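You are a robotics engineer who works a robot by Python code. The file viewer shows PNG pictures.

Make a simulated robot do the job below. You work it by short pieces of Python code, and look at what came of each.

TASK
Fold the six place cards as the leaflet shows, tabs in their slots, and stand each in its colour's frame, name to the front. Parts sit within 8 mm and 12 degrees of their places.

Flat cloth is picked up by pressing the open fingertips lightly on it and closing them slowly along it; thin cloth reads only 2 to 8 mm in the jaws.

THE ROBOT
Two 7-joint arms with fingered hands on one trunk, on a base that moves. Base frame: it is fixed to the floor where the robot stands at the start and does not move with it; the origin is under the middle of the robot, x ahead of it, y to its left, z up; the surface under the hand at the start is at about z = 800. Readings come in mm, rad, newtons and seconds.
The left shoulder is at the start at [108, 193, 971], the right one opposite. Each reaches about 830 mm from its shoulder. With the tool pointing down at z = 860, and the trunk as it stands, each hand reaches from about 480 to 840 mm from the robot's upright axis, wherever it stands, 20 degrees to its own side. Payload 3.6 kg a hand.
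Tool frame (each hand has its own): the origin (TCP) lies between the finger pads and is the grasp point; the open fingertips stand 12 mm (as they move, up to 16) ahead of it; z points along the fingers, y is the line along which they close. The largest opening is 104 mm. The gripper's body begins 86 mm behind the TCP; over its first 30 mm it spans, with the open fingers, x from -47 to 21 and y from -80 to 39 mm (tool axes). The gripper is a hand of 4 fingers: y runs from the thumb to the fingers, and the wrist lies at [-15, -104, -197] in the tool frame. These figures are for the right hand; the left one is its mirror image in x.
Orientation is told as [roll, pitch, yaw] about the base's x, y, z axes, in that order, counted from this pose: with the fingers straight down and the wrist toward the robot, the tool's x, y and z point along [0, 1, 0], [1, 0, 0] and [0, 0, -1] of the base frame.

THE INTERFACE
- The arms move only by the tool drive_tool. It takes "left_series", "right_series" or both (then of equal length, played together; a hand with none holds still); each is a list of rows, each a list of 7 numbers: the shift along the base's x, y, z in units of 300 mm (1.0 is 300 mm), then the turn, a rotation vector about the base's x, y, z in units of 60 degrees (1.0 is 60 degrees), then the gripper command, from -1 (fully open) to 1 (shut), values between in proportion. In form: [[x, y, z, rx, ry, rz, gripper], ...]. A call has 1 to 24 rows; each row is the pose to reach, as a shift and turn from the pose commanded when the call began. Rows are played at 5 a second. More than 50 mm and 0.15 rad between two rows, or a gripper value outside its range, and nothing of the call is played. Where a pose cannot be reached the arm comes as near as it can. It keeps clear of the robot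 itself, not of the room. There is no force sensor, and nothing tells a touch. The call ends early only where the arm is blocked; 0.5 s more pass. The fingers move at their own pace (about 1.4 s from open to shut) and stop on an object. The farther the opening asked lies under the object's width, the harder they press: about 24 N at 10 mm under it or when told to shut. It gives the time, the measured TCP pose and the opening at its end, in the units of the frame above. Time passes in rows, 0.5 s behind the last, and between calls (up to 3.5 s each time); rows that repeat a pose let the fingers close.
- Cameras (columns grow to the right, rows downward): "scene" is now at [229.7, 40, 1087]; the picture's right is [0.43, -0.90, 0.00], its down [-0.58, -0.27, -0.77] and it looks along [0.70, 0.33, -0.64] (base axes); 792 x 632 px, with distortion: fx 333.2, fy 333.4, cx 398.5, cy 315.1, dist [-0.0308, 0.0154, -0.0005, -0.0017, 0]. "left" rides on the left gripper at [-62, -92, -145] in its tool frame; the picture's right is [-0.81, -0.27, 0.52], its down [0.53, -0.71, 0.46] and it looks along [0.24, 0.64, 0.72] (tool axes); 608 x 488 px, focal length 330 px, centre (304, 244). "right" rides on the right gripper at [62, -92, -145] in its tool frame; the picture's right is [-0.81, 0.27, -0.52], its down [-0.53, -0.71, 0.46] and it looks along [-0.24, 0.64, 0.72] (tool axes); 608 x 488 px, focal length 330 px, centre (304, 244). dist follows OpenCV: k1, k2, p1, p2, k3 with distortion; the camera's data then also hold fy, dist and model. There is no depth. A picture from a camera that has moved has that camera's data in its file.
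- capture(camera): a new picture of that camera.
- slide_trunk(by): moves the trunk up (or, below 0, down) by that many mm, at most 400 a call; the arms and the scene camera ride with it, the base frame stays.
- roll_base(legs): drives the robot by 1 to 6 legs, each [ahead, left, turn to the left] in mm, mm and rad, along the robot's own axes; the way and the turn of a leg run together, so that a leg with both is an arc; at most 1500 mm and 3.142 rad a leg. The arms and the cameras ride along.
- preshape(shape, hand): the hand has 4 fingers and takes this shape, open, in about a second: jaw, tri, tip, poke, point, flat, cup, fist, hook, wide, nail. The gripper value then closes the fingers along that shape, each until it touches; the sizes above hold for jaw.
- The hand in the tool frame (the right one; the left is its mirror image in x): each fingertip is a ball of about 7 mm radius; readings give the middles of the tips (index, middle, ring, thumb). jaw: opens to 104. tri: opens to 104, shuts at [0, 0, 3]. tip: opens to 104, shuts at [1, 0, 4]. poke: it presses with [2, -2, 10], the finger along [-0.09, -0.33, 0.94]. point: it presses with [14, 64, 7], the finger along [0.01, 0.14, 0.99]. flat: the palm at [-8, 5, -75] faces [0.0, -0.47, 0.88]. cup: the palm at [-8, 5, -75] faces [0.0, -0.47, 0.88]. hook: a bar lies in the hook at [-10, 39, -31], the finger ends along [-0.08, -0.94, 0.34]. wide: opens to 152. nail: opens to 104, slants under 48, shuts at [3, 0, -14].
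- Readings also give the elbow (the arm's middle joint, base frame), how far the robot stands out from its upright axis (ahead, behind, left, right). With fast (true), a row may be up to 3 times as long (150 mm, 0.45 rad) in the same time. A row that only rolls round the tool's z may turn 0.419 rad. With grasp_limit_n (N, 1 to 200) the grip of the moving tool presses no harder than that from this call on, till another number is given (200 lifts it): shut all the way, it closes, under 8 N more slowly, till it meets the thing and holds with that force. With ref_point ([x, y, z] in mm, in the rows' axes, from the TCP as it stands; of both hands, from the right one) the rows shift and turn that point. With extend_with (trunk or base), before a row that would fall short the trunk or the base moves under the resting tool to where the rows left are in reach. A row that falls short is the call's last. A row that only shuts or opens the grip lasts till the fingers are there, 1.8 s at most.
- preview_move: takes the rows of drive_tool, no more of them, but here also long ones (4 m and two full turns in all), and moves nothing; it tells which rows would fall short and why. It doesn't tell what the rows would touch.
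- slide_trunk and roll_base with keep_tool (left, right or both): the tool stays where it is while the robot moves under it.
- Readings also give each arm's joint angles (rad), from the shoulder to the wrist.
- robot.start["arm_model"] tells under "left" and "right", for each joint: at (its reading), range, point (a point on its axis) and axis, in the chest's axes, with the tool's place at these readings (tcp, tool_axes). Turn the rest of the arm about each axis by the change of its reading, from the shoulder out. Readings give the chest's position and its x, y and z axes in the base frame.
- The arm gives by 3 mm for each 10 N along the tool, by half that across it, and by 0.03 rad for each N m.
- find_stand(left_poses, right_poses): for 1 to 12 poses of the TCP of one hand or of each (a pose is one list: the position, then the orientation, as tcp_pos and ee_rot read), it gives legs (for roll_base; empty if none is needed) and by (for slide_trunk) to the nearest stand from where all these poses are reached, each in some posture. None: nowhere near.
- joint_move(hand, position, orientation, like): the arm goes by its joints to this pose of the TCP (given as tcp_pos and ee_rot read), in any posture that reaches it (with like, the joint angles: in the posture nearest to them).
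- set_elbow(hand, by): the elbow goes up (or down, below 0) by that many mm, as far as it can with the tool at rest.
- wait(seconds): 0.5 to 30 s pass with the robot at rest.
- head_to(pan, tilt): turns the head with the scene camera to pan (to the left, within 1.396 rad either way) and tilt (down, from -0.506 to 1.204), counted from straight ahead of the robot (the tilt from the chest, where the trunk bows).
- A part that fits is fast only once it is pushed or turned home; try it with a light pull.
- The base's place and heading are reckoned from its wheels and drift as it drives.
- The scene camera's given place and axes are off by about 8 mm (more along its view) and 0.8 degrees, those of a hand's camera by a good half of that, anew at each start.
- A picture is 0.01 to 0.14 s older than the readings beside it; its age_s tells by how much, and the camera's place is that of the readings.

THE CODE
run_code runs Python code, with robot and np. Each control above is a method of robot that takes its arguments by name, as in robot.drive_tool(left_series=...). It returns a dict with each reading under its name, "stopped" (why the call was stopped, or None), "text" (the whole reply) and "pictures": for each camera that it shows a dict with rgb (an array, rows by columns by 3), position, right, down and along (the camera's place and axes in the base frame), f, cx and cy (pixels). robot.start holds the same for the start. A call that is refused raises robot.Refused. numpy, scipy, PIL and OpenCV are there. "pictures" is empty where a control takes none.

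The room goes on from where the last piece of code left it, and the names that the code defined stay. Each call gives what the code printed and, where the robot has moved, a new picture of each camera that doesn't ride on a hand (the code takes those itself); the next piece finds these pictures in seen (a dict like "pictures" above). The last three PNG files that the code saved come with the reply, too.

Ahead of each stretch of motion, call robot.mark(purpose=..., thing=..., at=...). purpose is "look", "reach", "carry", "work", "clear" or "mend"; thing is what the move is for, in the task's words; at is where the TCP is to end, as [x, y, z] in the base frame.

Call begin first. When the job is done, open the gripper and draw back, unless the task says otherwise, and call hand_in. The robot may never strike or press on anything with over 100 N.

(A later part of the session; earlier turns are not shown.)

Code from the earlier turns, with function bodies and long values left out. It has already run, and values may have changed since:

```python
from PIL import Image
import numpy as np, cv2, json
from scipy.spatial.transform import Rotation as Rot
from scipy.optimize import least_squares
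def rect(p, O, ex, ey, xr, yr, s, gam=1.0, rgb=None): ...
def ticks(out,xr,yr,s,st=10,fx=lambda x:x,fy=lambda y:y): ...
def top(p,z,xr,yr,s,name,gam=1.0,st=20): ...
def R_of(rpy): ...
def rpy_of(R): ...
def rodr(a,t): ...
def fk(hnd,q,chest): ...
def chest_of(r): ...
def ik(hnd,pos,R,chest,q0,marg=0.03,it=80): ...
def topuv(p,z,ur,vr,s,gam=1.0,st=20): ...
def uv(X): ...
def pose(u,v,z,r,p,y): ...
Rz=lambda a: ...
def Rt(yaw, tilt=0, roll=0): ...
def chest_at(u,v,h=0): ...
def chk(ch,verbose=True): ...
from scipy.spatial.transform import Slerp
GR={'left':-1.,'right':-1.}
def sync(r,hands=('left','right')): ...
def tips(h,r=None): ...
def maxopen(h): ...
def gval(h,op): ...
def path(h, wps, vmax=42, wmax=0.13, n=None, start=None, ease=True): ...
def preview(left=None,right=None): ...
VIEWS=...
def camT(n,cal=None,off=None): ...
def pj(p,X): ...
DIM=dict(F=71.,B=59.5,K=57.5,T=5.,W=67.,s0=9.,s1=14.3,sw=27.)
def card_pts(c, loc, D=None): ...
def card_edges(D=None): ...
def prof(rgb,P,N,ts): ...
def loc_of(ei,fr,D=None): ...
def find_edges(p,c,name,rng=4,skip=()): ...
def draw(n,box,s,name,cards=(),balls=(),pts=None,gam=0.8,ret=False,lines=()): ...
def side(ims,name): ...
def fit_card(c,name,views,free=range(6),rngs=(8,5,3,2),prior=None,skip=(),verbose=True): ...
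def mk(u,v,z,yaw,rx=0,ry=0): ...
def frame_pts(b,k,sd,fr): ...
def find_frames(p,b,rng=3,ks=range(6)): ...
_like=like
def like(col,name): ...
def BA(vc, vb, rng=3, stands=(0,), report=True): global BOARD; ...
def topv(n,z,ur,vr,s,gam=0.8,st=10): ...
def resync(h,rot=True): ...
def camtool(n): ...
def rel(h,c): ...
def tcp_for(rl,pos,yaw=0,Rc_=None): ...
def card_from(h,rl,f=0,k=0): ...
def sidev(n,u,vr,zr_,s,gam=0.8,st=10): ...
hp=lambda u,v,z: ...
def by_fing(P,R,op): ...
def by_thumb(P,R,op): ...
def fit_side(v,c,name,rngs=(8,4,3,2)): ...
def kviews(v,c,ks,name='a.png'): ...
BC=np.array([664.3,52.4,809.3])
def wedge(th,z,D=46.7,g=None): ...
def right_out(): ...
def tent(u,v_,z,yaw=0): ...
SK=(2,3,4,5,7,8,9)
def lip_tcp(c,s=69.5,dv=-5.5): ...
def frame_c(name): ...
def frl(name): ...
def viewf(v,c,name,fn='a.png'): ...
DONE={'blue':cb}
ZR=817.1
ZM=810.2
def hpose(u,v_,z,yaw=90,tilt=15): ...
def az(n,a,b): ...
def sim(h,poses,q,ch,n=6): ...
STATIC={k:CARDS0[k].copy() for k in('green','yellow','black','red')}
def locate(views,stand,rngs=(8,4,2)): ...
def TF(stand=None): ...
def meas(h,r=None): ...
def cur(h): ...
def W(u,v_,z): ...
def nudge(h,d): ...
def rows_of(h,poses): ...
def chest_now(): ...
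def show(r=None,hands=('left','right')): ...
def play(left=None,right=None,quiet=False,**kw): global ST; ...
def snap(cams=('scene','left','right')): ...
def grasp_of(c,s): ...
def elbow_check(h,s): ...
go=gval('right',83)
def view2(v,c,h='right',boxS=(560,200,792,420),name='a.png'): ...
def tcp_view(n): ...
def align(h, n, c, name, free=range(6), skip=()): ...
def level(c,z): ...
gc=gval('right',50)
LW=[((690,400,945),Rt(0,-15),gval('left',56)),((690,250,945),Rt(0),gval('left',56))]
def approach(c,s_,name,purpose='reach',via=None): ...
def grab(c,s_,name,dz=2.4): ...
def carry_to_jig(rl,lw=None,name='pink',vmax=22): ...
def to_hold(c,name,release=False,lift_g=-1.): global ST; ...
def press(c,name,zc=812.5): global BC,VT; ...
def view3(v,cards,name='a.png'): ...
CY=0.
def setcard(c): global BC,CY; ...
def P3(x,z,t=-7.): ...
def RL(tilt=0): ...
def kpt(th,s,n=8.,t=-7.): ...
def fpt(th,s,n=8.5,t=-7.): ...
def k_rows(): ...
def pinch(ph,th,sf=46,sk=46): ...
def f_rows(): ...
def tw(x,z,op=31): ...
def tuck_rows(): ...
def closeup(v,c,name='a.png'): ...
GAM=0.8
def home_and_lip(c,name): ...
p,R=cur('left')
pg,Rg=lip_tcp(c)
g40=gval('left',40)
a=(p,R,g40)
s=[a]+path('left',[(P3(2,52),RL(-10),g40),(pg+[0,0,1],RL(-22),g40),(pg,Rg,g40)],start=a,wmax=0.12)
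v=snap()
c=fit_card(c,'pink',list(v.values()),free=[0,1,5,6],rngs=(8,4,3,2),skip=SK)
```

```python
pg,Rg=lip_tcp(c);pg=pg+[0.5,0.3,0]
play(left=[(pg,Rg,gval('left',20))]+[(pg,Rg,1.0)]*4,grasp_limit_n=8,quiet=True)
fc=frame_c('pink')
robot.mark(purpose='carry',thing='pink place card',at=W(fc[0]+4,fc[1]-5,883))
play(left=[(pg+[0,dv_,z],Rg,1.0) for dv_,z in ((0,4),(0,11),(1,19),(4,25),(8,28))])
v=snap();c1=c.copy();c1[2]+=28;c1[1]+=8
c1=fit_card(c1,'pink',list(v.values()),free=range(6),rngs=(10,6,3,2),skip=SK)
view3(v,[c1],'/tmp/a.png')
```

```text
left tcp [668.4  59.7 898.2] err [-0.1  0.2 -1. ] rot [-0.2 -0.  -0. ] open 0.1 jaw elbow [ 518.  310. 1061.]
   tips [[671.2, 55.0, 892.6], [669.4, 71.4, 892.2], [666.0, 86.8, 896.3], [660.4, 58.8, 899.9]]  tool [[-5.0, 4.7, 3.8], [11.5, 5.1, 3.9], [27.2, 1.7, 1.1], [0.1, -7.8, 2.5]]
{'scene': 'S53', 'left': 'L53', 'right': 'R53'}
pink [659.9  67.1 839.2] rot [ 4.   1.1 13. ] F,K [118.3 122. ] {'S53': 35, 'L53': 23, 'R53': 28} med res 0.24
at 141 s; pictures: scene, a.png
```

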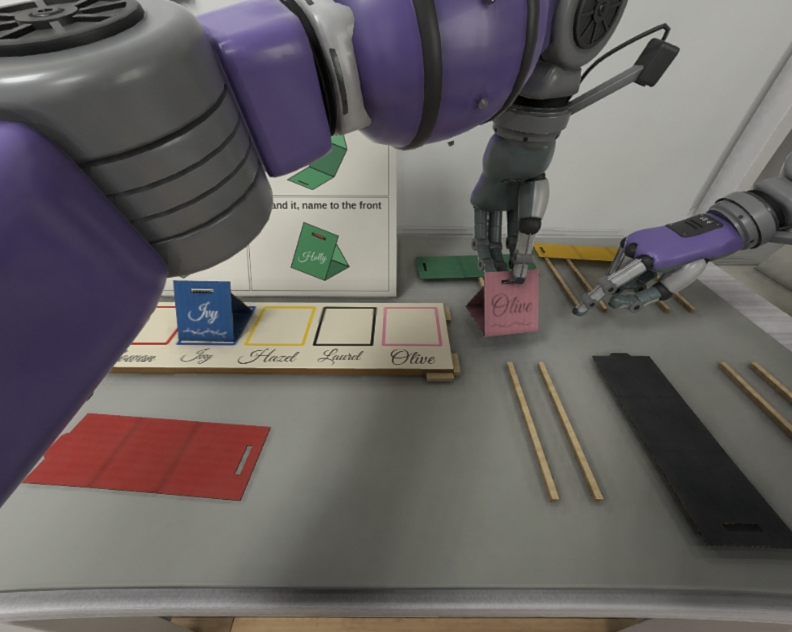

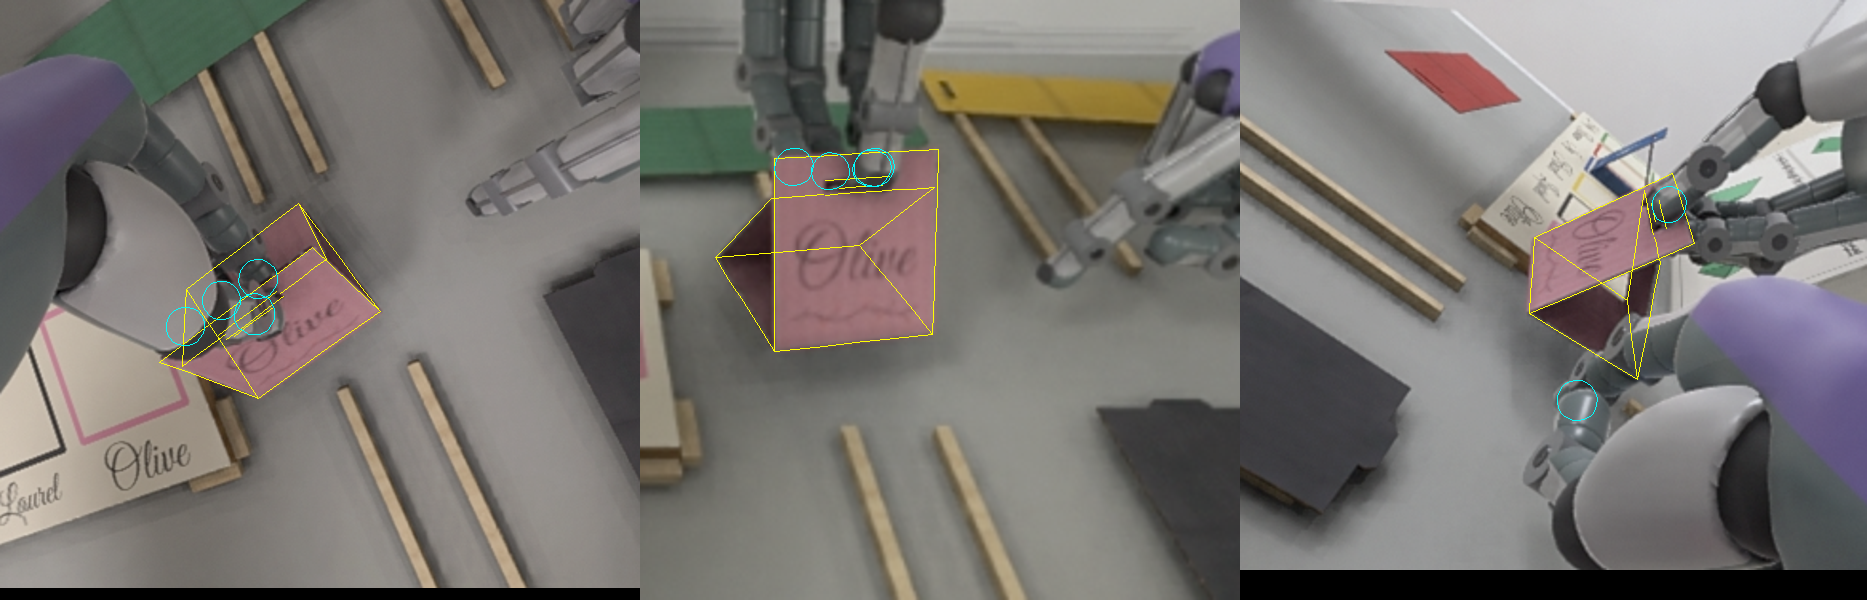

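```python
rl=rel('left',c1);fc=frame_c('pink');pt,Rp=tcp_for(rl,fc+[0,0,1]);print(fc,pt)
p0,R0c=cur('left');mid=Slerp([0,1],Rot.from_matrix([R0c,Rp]))
l=path('left',[((p0+pt)/2+[0,0,12],mid(.55).as_matrix(),1.),(pt+[0,-8,15],Rp,1.),(pt+[0,0,7],Rp,1.)],vmax=24,wmax=0.08)
cb=STATIC['black'];pgb,Rgb=grasp_of(cb,-12);pr,Rr=cur('right')
r_=path('right',[(pr+[-25,0,25],Rt(90,11),-1.),(pgb+[10,0,50],Rgb,-1.)],n=len(l))
elbow_check('left',l);elbow_check('right',r_)
elbow_check('right',r_+path('right',[(pgb,Rgb,-1.)],start=r_[-1]))
print(len(l),len(r_));preview(left=l,right=r_)
```

```text
[667.151 174.886 821.131] [673.068 169.874 882.722]
left rows 6 ik err 0.0 elbow to rack 713 [ 520.  328. 1061.] min z 1045 wrist to rack 477
right rows 6 ik err 0.0 elbow to rack 96 [ 350. -300.  944.] min z 926 wrist to rack 148
right rows 8 ik err 0.0 elbow to rack 96 [ 350. -300.  944.] min z 926 wrist to rack 148
6 6
every row is in reach
left fingertips at the last pose, as now bent (base frame): [[645.0, 257.0, 884.0], [645.0, 273.0, 883.0], [642.0, 290.0, 885.0], [634.0, 262.0, 890.0]]
right fingertips at the last pose, as now bent (base frame): [[509.0, 64.0, 871.0], [543.0, -1.0, 929.0], [558.0, -2.0, 934.0], [510.0, 33.0, 898.0]]
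at 141 s; pictures: scene
```

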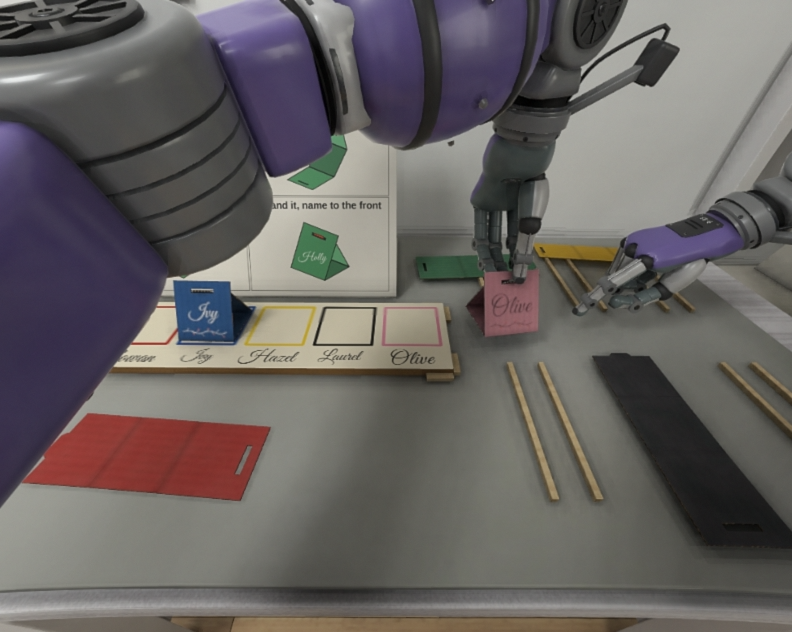

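```python
robot.mark(purpose='carry',thing='pink place card',at=W(*pt))
play(left=l+[l[-1]],right=r_)
v=snap();c2=card_from('left',rl,c1[6],c1[7])
c2=fit_card(c2,'pink',[v['scene'],v['left']],free=range(6),rngs=(6,3,2),skip=SK)
print(c2[:3]-fc)
viewf(v,c2,'pink','/tmp/a.png')
```

```text
left tcp [672.  169.3 888.9] err [-1.1 -0.6 -0.8] rot [0.  0.2 0. ] open 0.1 jaw elbow [ 522.  427. 1047.]
   tips [[673.7, 163.7, 883.7], [675.7, 180.1, 882.2], [675.7, 196.1, 885.2], [664.0, 170.3, 890.5]]  tool [[-5.0, 4.7, 3.8], [11.5, 5.1, 3.9], [27.2, 1.7, 1.1], [0.1, -7.8, 2.5]]
right tcp [528.2 -69.4 871.7] err [0.7 1.  0.7] rot [-0.  -0.3 -0.1] open 96.0 point elbow [ 315. -316.  954.]
   tips [[514.0, -7.5, 872.1], [537.6, -76.6, 930.0], [553.1, -79.5, 934.8], [511.5, -38.5, 898.7]]  tool [[14.3, 61.8, -0.5], [-9.7, -7.2, -58.3], [-25.3, -10.1, -63.0], [16.6, 30.8, -27.1]]
{'scene': 'S54', 'left': 'L54', 'right': 'R54'}
pink [666.  173.8 829.7] rot [-1.3  2.6 -1.5] F,K [118.3 122. ] {'S54': 49, 'L54': 19} med res 0.12
[-1.122 -1.04   8.537]
at 142 s; pictures: scene, a.png
```

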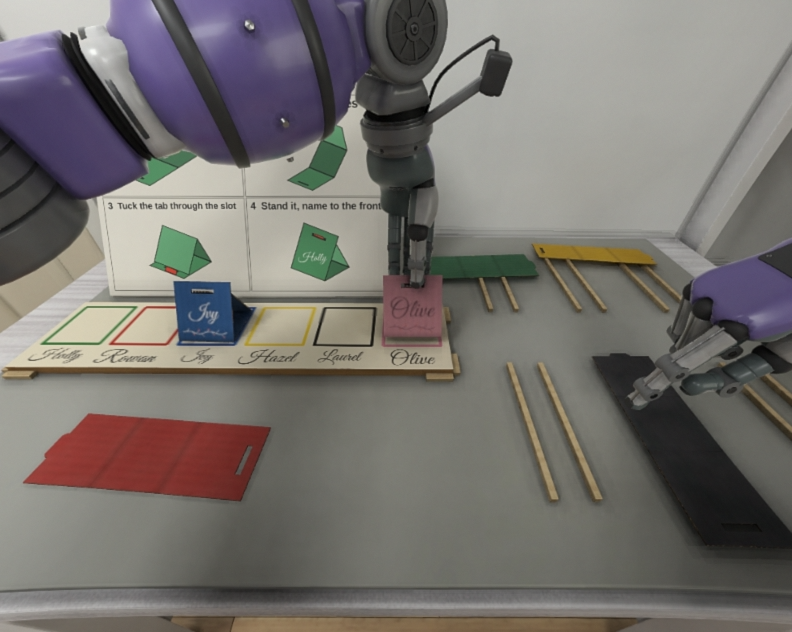

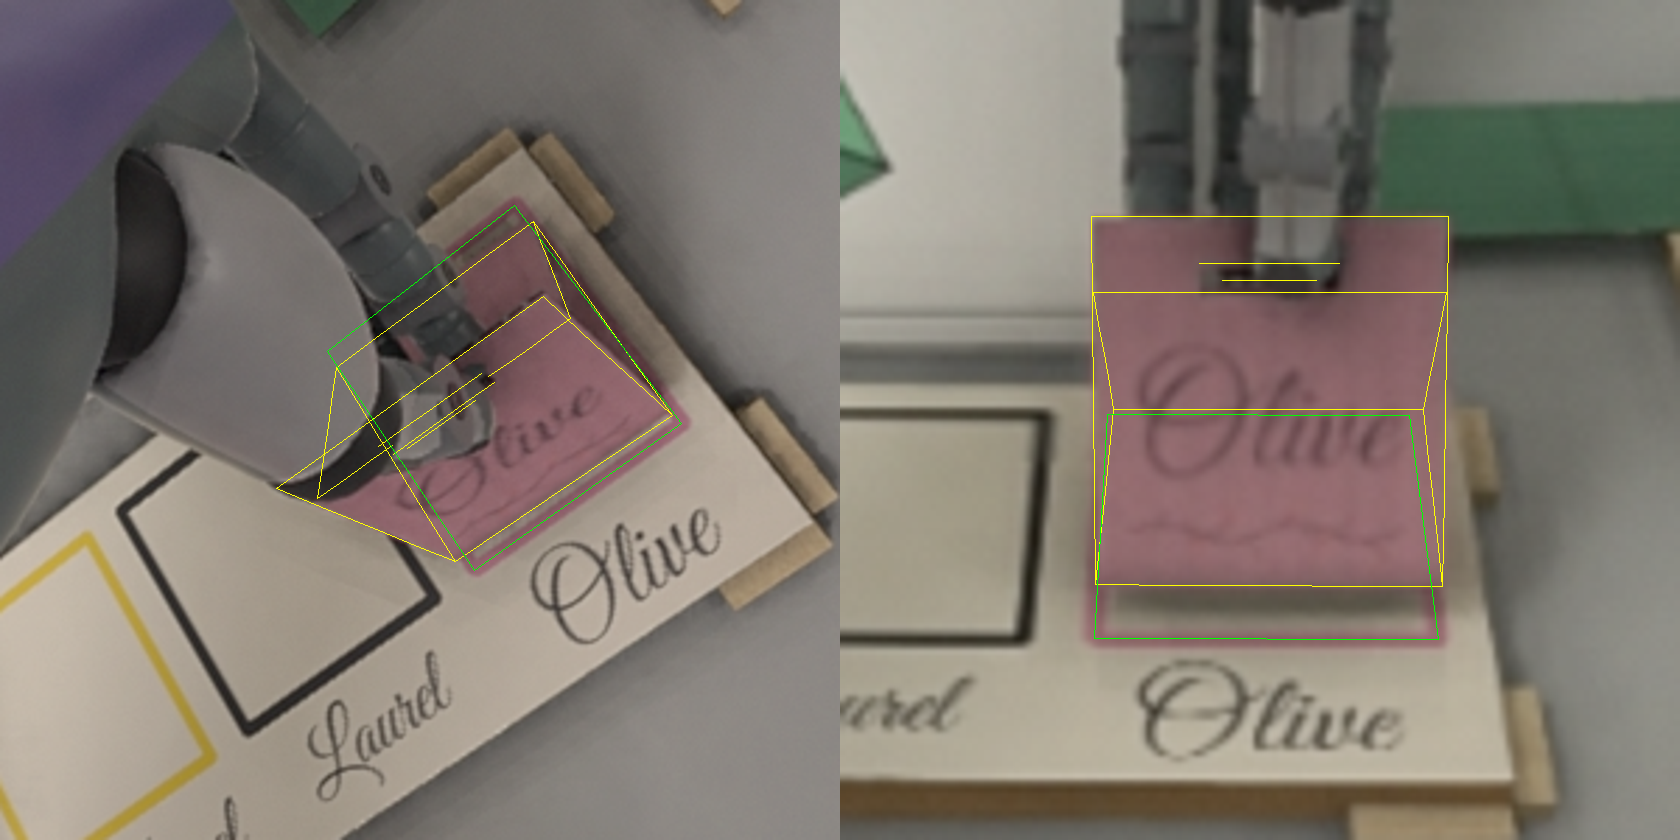

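```python
rl=rel('left',c2);pd,Rp=tcp_for(rl,fc+[0.5,0,0.6]);p0,R0c=cur('left');mid=Slerp([0,1],Rot.from_matrix([R0c,Rp]))
g28=gval('left',28)
s=[(p0+(pd-p0)*[.6,.6,.4],mid(.6).as_matrix(),1.),(p0+(pd-p0)*[1,1,.8],Rp,1.),(pd,Rp,1.),(pd,Rp,1.)]
play(left=s,quiet=True)
robot.mark(purpose='clear',thing='pink place card',at=W(690,200,945))
a=(pd,Rp,g28)
s=[a,a]+path('left',[(pd+[8,0,18],Rp,g28),(pd+[12,4,42],Rt(-3,-20),gval('left',40)),((690,200,945),Rt(0,0),gval('left',56))],start=a,vmax=24)
elbow_check('left',s);play(left=s)
ST=robot.preshape(shape='tri',hand='right');GR['right']=-1.
v=snap();cp=fit_card(tent(fc[0],fc[1],fc[2]+1),'pink',[v['scene'],v['left']],free=[0,1,5,6],rngs=(6,3,2),skip=SK);print(cp[:3]-fc)
cb=fit_card(STATIC['black'],'black',[v['scene'],v['right']],free=[0,1,5],rngs=(6,3,2))
viewf(v,cp,'pink','/tmp/a.png')
```

```text
left rows 8 ik err 0.0 elbow to rack 814 [ 515.  429. 1065.] min z 1046 wrist to rack 577
left tcp [689.6 197.1 945. ] err [-0.4 -2.9 -0. ] rot [-0.1  0.  -0.1] open 54.5 jaw elbow [ 488.  481. 1090.]
   tips [[723.6, 191.0, 940.4], [724.2, 207.4, 942.0], [724.3, 225.0, 944.7], [653.2, 197.1, 941.6]]  tool [[-6.0, 34.1, 4.6], [10.4, 34.6, 3.0], [28.0, 34.7, 0.3], [-0.1, -36.4, 3.4]]
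{'scene': 'S55', 'left': 'L55', 'right': 'R55'}
pink [667.6 174.3 822.1] rot [0.  0.  1.5] F,K [121. 122.] {'S55': 49, 'L55': 29} med res 0.17
[ 0.49  -0.575  1.   ]
black [529.1 -70.6 817.1] rot [-0.2 -0.1  0. ] F,K [0. 0.] {'S55': 50, 'R55': 46} med res 0.13
at 148 s; pictures: scene, a.png
```

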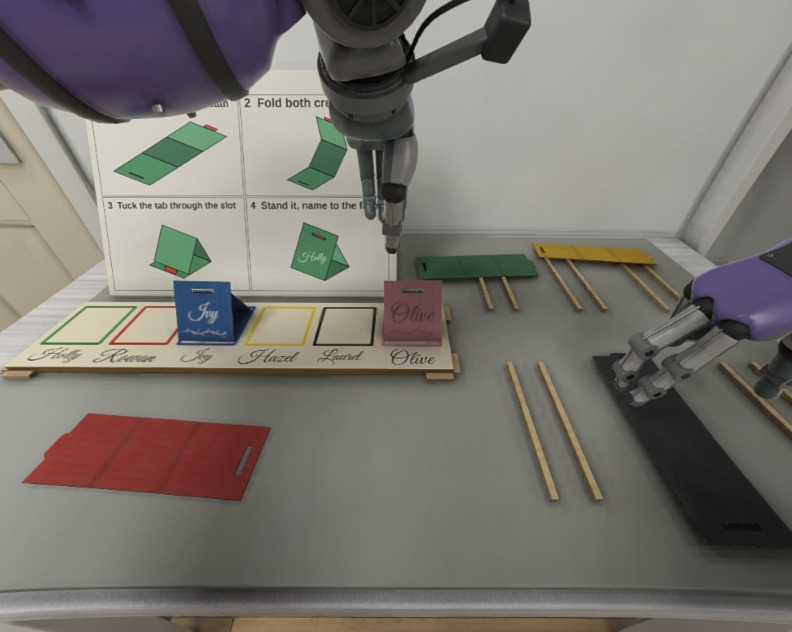

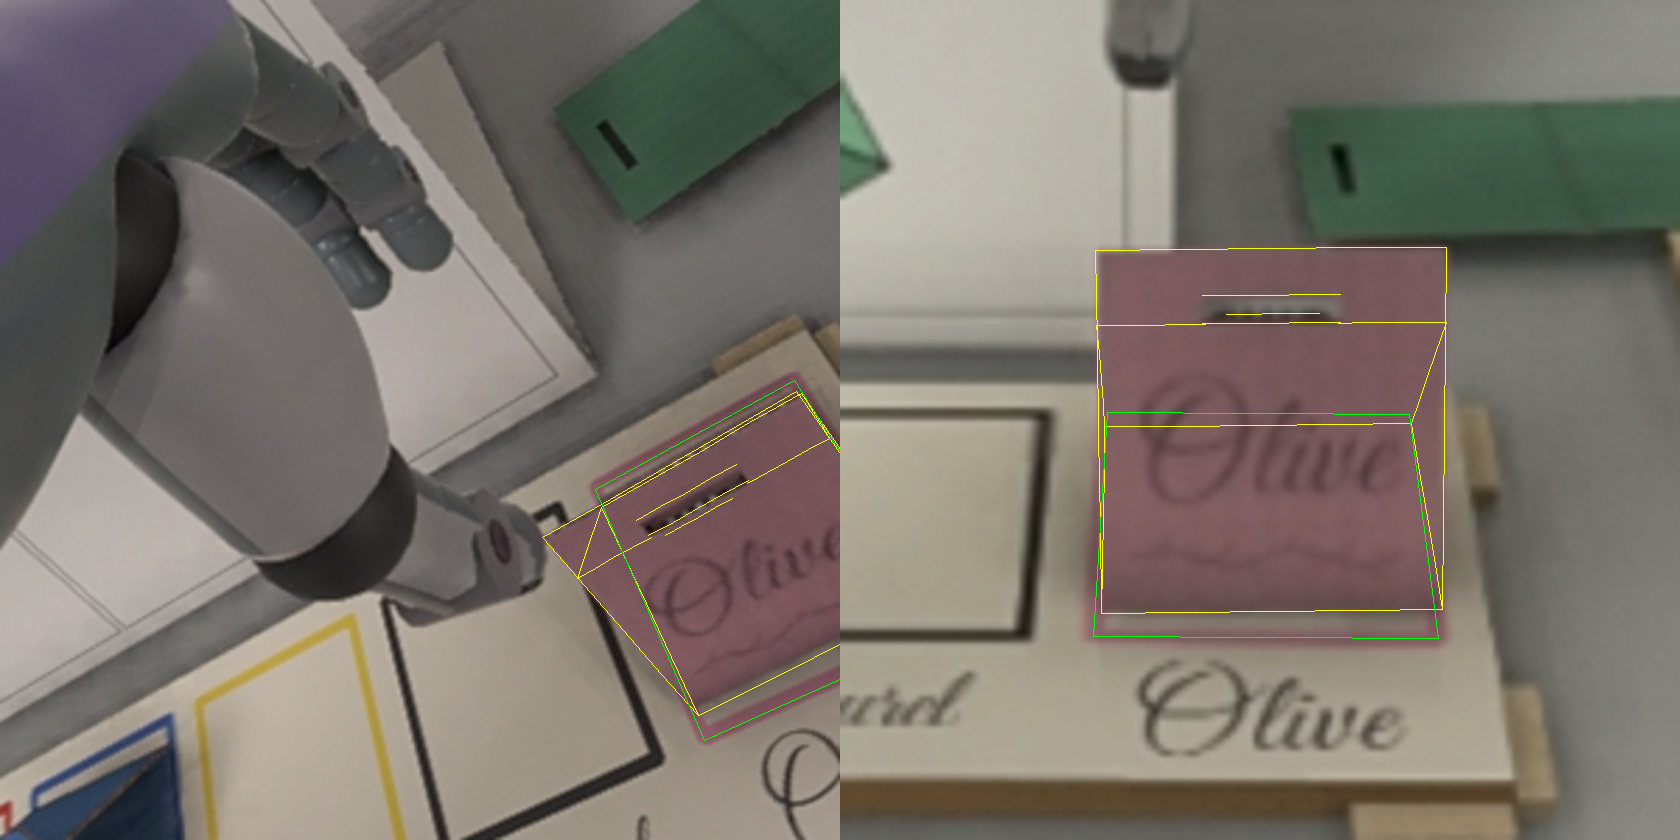

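```python
DONE['pink']=cp
ims=[]
for nm,cam in (('pink','scene'),('blue','scene'),('pink','left')):
    q=pj(camT(v[cam]),card_pts(DONE[nm],[[-88,0]]))[0].astype(int)
    ims.append(draw(v[cam],(q[0]-34,q[1]-25,q[0]+34,q[1]+43),9,None,[],[],gam=0.7,ret=True))
side(ims,'/tmp/b.png')
cb=level(cb,ZR);pg,Rg=grasp_of(cb,-12)
robot.mark(purpose='reach',thing='black place card',at=W(*pg))
s=path('right',[(pg+[2,0,28],Rg,go),(pg+[0,0,11],Rg,go)],vmax=20)
elbow_check('right',s);play(right=s+[s[-1]])
v=snap(('scene','right'));c1=fit_card(cb,'black',[v['right']],free=[0,1,2,5],rngs=(5,3,2));print(tcp_view(v['right'])[0],cur('right')[0])
view2(v,cb,boxS=(560,300,792,560),name='/tmp/a.png')
```

```text
right rows 3 ik err 0.3 elbow to rack 113 [ 305. -317.  957.] min z 957 wrist to rack 210
right tcp [515.8 -70.1 829.8] err [-1.2  0.5 -2.2] rot [ 0.1 -0.3 -0. ] open 83.4 tri elbow [ 291. -318.  956.]
   tips [[507.6, -21.4, 825.1], [524.7, -20.9, 826.2], [540.6, -76.7, 885.9], [515.7, -117.0, 825.8]]  tool [[8.3, 48.7, 4.8], [-8.8, 49.2, 3.7], [-25.0, -6.5, -56.0], [0.1, -46.9, 3.9]]
{'scene': 'S56', 'right': 'R56'}
black [527.8 -71.7 820.6] rot [0.  0.  0.2] F,K [0. 0.] {'R56': 43} med res 0.09
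[517.113 -70.381 831.673] [517.059 -70.607 832.   ]
at 149 s; pictures: scene, b.png, a.png
```

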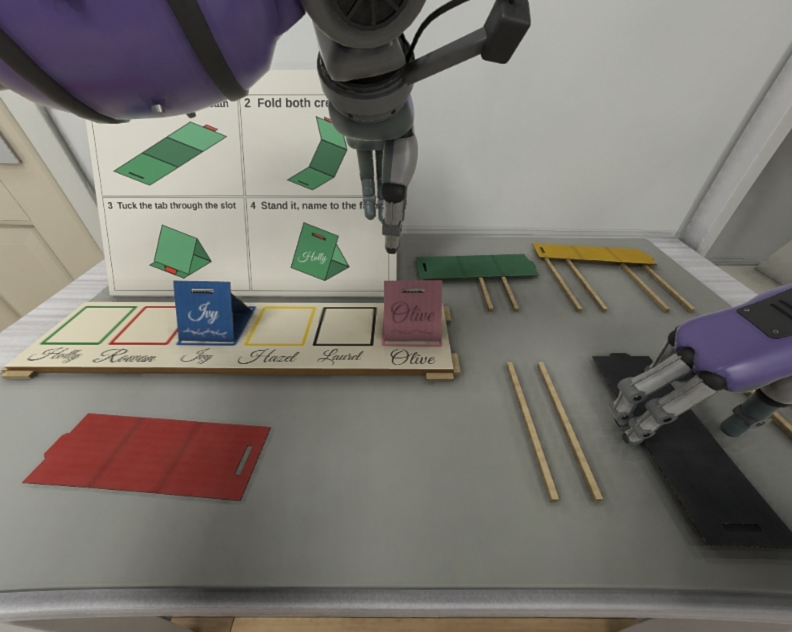

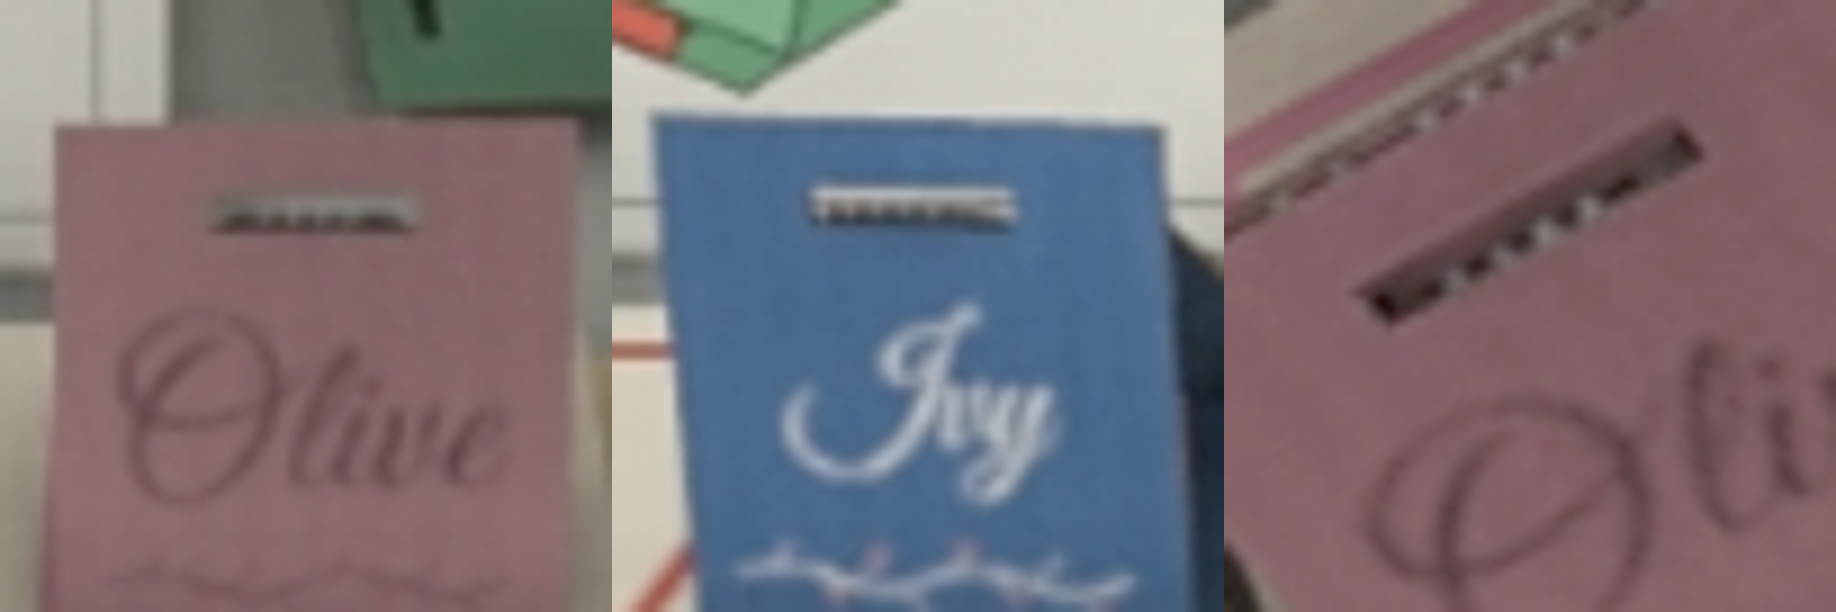

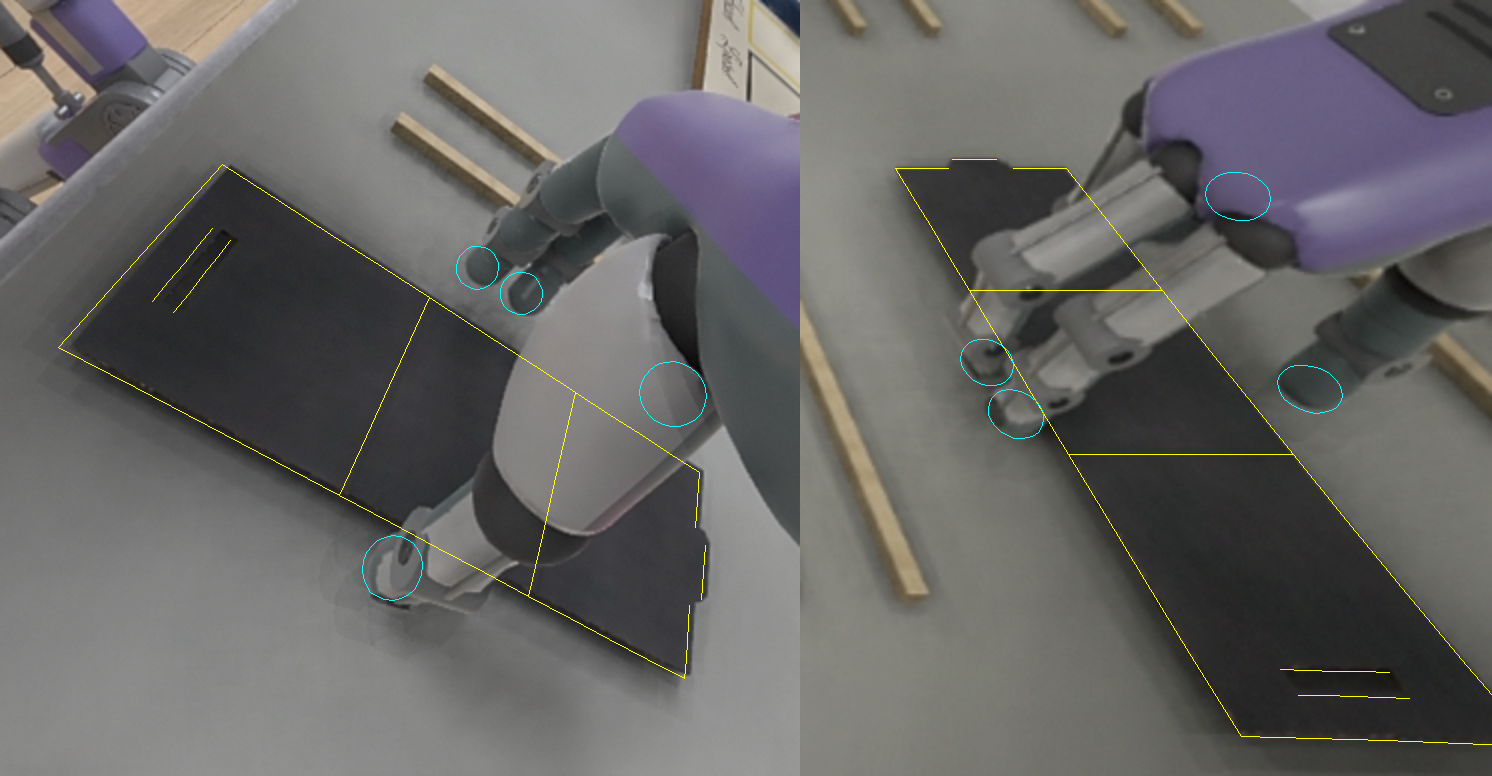

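```python
for sk in ((),(1,3,5),(0,2,4)):
    fit_card(cb,'black',[v['right']],free=[0,1,2,5],rngs=(5,3,2),skip=sk)
P_=camT(v['right']);o=find_edges(P_,cb,'black',4)
im=draw(v['right'],(70,160,430,450),5,None,[cb],[],pts=o[2],gam=0.5,ret=True);side([im],'/tmp/a.png')
```

```text
black [527.8 -71.7 820.6] rot [0.  0.  0.2] F,K [0. 0.] {'R56': 43} med res 0.09
black [527.7 -71.9 820.7] rot [0.  0.  0.1] F,K [0. 0.] {'R56': 41} med res 0.06
black [527.7 -71.  820.8] rot [0.  0.  0.1] F,K [0. 0.] {'R56': 17} med res 0.09
at 149 s; pictures: a.png
```

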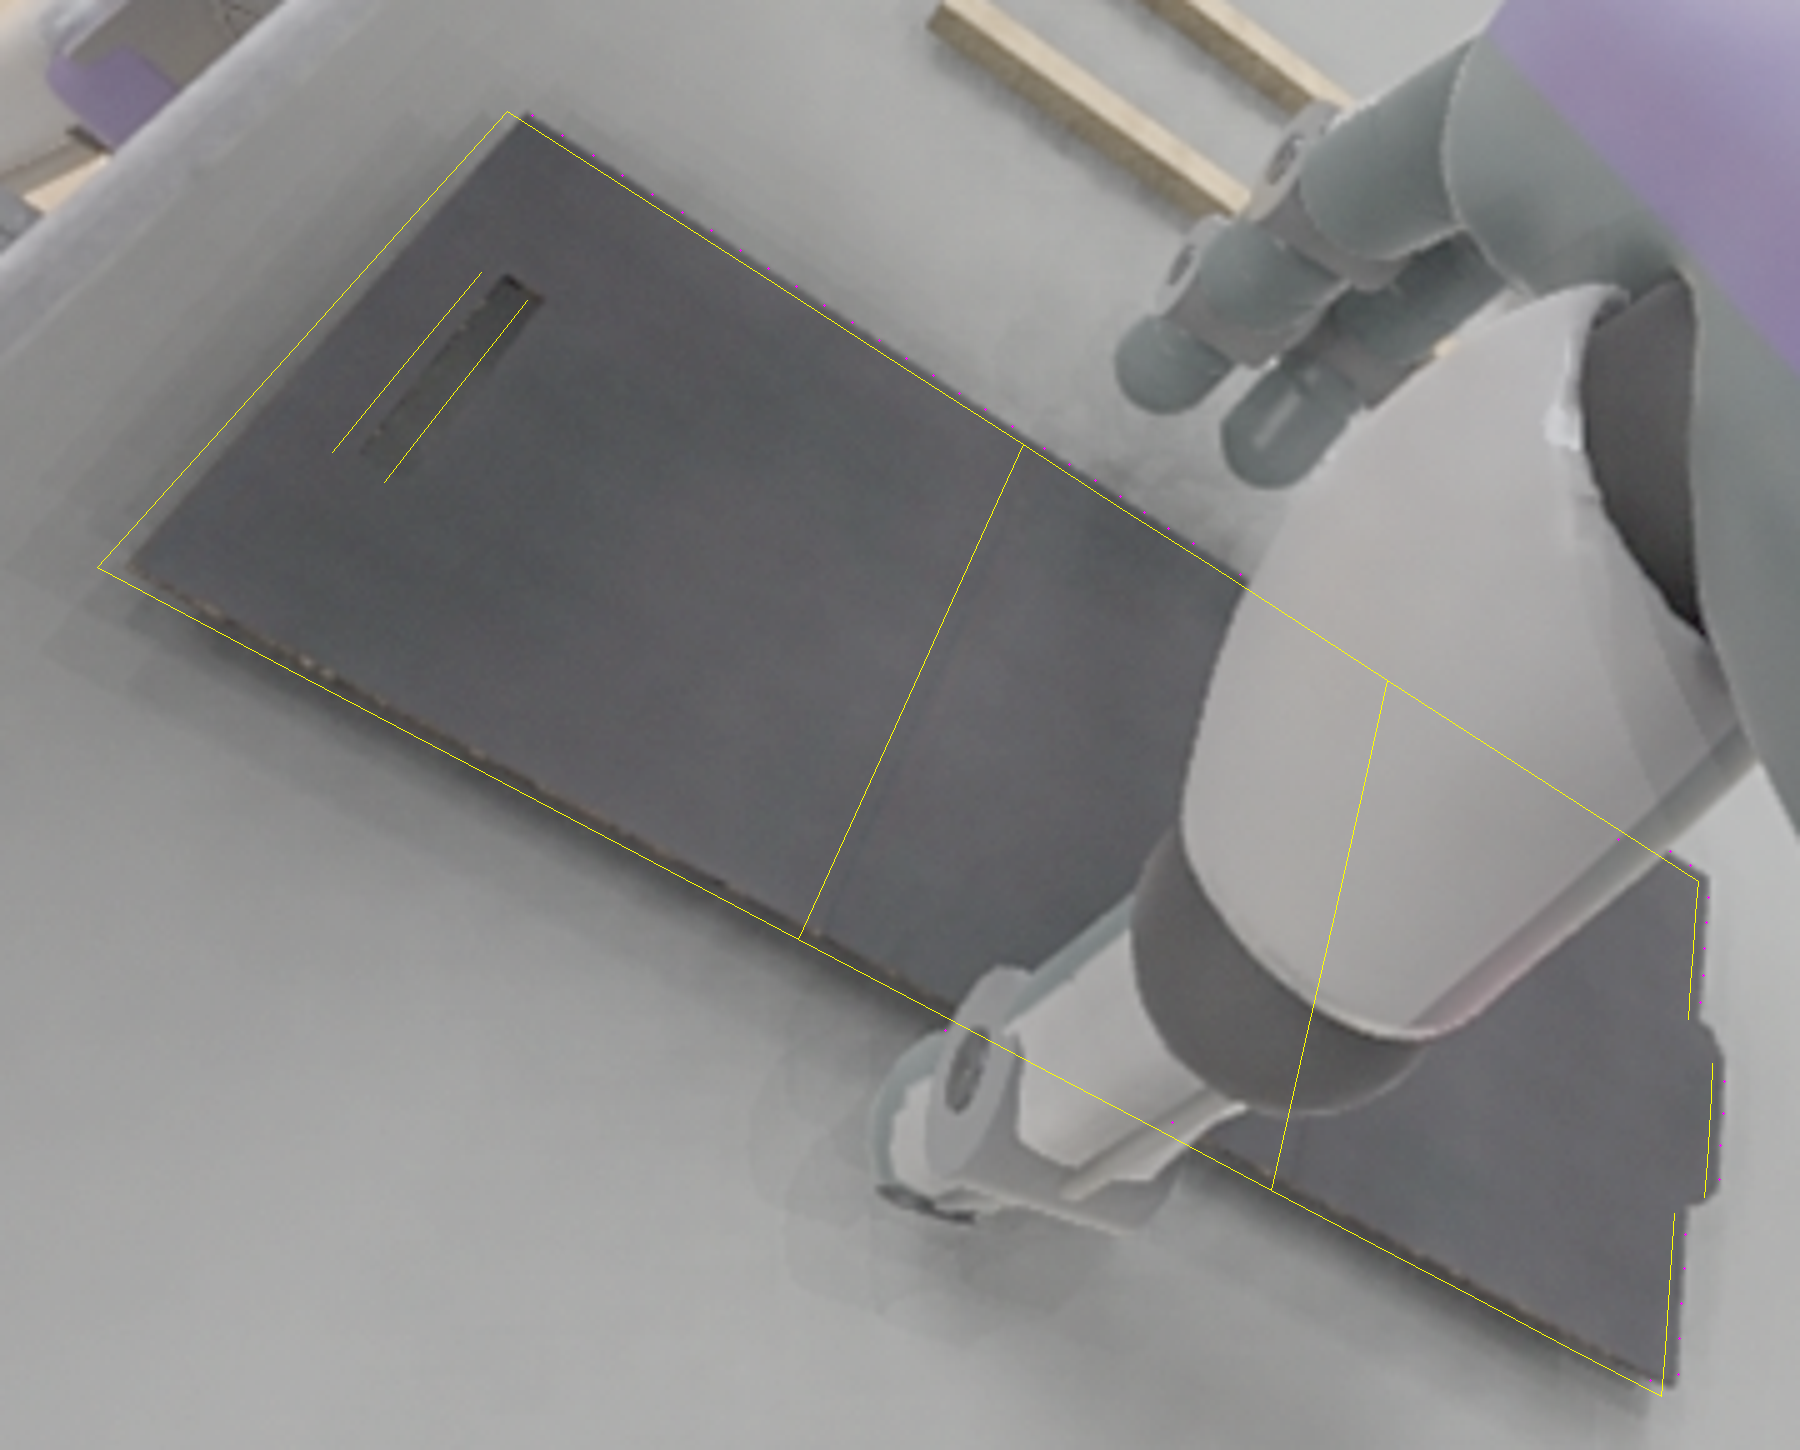

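```python
def corner_fit(c,n,px,free=[0,1,2,5],box=(0,0),s=1):
    a=-30-DIM['F'];b=30+DIM['K'];w=DIM['W']/2;L={'FL':(a,w),'FR':(a,-w),'KL':(b,w),'KR':(b,-w)}
    loc=[L[k] for k in px];q=np.array(list(px.values()),float)/s+np.array(box)-0.5
    c=np.array(c,float)
    def f(x):
        d=c.copy();d[free]=x;return (pj(camT(n),card_pts(d,loc))-q).ravel()
    r=least_squares(f,c[free]);c[free]=r.x;print(c[:3].round(1),np.degrees(c[3:6]).round(1),r.fun.round(1));return c
c1=corner_fit(cb,v['right'],dict(FL=(526,114),FR=(132,563),KL=(1709,877),KR=(1679,1381)),box=(70,160),s=5)
rgb=VIEWS[v['right']]['p']['rgb']
for y in (220,240): print([tuple(int(x) for x in rgb[y,x_]) for x_ in range(110,150,2)])
```

```text
[531.  -68.7 817.3] [0.  0.  0.2] [ 0.5 -0.5 -0.1  0.4  0.  -0.8 -0.4  0.5]
[(68, 66, 65), (69, 68, 67), (70, 69, 68), (68, 68, 67), (63, 63, 62), (61, 61, 61), (60, 60, 59), (60, 60, 59), (59, 59, 58), (58, 58, 57), (55, 56, 55), (51, 51, 50), (49, 49, 49), (50, 50, 48), (51, 51, 49), (46, 46, 45), (28, 27, 28), (26, 26, 28), (28, 27, 31), (28, 27, 29)]
[(54, 54, 54), (53, 53, 52), (48, 48, 47), (46, 46, 45), (47, 47, 47), (46, 46, 46), (43, 44, 43), (33, 31, 32), (30, 29, 32), (28, 28, 30), (29, 29, 32), (29, 29, 31), (31, 31, 31), (30, 30, 31), (28, 28, 31), (28, 28, 30), (29, 28, 30), (28, 27, 29), (30, 29, 31), (31, 30, 32)]
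at 149 s; pictures: none, as the robot has not moved
```

```python
for n_ in ('S56','S55','R55','L53','L51'):
    q=pj(camT(n_),card_pts(cb,[[70,10],[-70,0],[80,20]])).astype(int);rgb=VIEWS[n_]['p']['rgb']
    print(n_,[rgb[y,x].tolist() for x,y in q if 0<=x<rgb.shape[1] and 0<=y<rgb.shape[0]])
BTH=40
def like(col,name):
    if name=='black': return (np.max(col,-1)<BTH)&(np.ptp(col,axis=-1)<14)
    return _like(col,name)
for vs in ([v['right']],['S55'],['R55'],['S55','R55']):
    fit_card(cb,'black',vs,free=[0,1,2,5] if len(vs)>1 or vs[0][0]=='R' else [0,1,5],rngs=(6,3,2))
```

```text
S56 [[35, 34, 35], [25, 25, 26], [37, 35, 36]]
S55 [[75, 72, 68], [25, 26, 26], [41, 41, 41]]
R55 [[91, 89, 88], [31, 32, 34], [90, 88, 88]]
L53 [[43, 40, 42], [44, 43, 45]]
L51 [[38, 37, 37], [36, 33, 35]]
black [532.1 -75.4 825.2] rot [0.  0.  0.2] F,K [0. 0.] {'R56': 72} med res 0.21
black [527.6 -70.5 817.1] rot [0.  0.  0.2] F,K [0. 0.] {'S55': 50} med res 0.16
black [530.8 -75.3 824.5] rot [0.  0.  0.1] F,K [0. 0.] {'R55': 49} med res 0.11
black [529.  -72.2 815.9] rot [ 0.   0.  -0.5] F,K [0. 0.] {'S55': 47, 'R55': 46} med res 0.48
at 149 s; pictures: none, as the robot has not moved
```

```python
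def like(col,name):
    if name=='black':
        ref=col[:,:7].mean(1,keepdims=True)
        return (np.abs(col-ref).max(-1)<6.5)&(ref.max(-1)<58)&(np.ptp(ref,axis=-1)<9)&((col[...,0]-col[...,2])-(ref[...,0]-ref[...,2])<3.5)
    return _like(col,name)
for vs in ([v['right']],['S55'],['R55'],['S55','R55']):
    fit_card(cb,'black',vs,free=[0,1,2,5] if len(vs)>1 or vs[0][0]=='R' else [0,1,5],rngs=(6,3,2))
c1=fit_card(cb,'black',[v['right']],free=[0,1,2,5],rngs=(6,3,2))
o=find_edges(P_,c1,'black',2)
im=draw(v['right'],(70,160,430,450),4,None,[c1],[],pts=o[2],gam=0.5,ret=True);side([im],'/tmp/a.png')
```

```text
black [530.7 -69.4 817.7] rot [0.  0.  0.1] F,K [0. 0.] {'R56': 91} med res 0.11
black [529.8 -70.5 817.1] rot [0.  0.  0.4] F,K [0. 0.] {'S55': 65} med res 0.13
black [529.2 -70.4 816.7] rot [0. 0. 0.] F,K [0. 0.] {'R55': 92} med res 0.10
black [529.3 -70.5 817.2] rot [0.  0.  0.1] F,K [0. 0.] {'S55': 63, 'R55': 90} med res 0.16
black [530.7 -69.4 817.7] rot [0.  0.  0.1] F,K [0. 0.] {'R56': 91} med res 0.11
at 149 s; pictures: a.png
```

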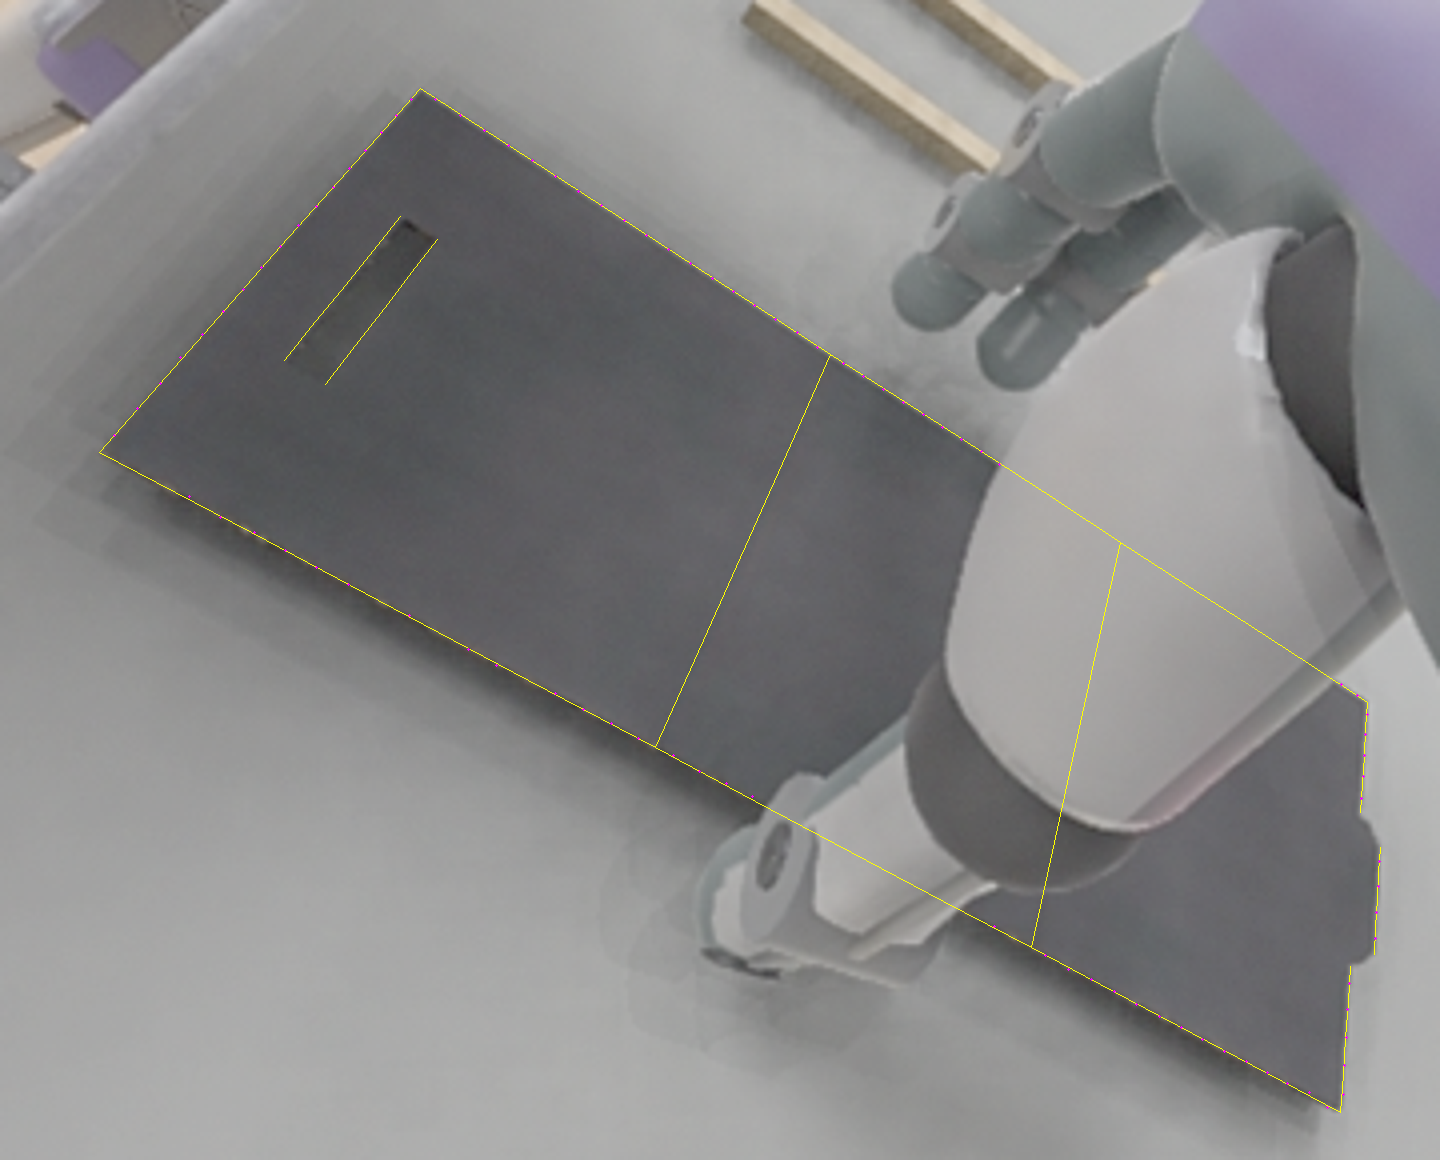

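```python
cb=mk(529.3,-70.5,ZR,0.1)
def grab2(c,s_,name,v,dz=2.4,lim=7):
    align('right',v['right'],c,name,free=[0,1,2,5])
    pg,Rg=grasp_of(c,s_);pg[2]=c[2]+dz
    play(right=[(pg+[0,0,z],Rg,go) for z in (7,2,0,0)]+[(pg,Rg,gc)]*4,grasp_limit_n=lim)
    v=snap(('scene','right'));c1=fit_card(c,name,[v['right']],rngs=(6,3,2));pv,Rv=tcp_view(v['right'])
    rl=(Rv.T@(c1[:3]-pv),Rv.T@Rot.from_rotvec(c1[3:6]).as_matrix());print('in hand',rl[0])
    return v,c1,rl
v,c1,rl=grab2(cb,-12,'black',v)
view2(v,c1,boxS=(560,300,792,560),name='/tmp/a.png')
```

```text
black [530.7 -69.4 817.7] rot [0.  0.  0.1] F,K [0. 0.] {'R56': 91} med res 0.11
offset [-1.3 -0.8 -0.9]
right tcp [517.7 -68.8 820.2] err [0.4 1.8 0.7] rot [ 0.3 -0.2 -0.2] open 64.6 tri elbow [ 292. -321.  952.]
   tips [[510.1, -30.4, 816.6], [527.4, -30.7, 816.1], [542.6, -75.8, 882.4], [517.9, -110.6, 817.1]]  tool [[7.7, 38.3, 3.8], [-9.6, 38.1, 4.3], [-25.1, -6.7, -62.2], [-0.3, -41.9, 2.9]]
{'scene': 'S57', 'right': 'R57'}
black [530.  -70.6 815.6] rot [-0.4  0.3  0.8] F,K [0. 0.] {'R57': 87} med res 0.11
in hand [-11.71   -0.517   3.413]
at 152 s; pictures: scene, a.png
```

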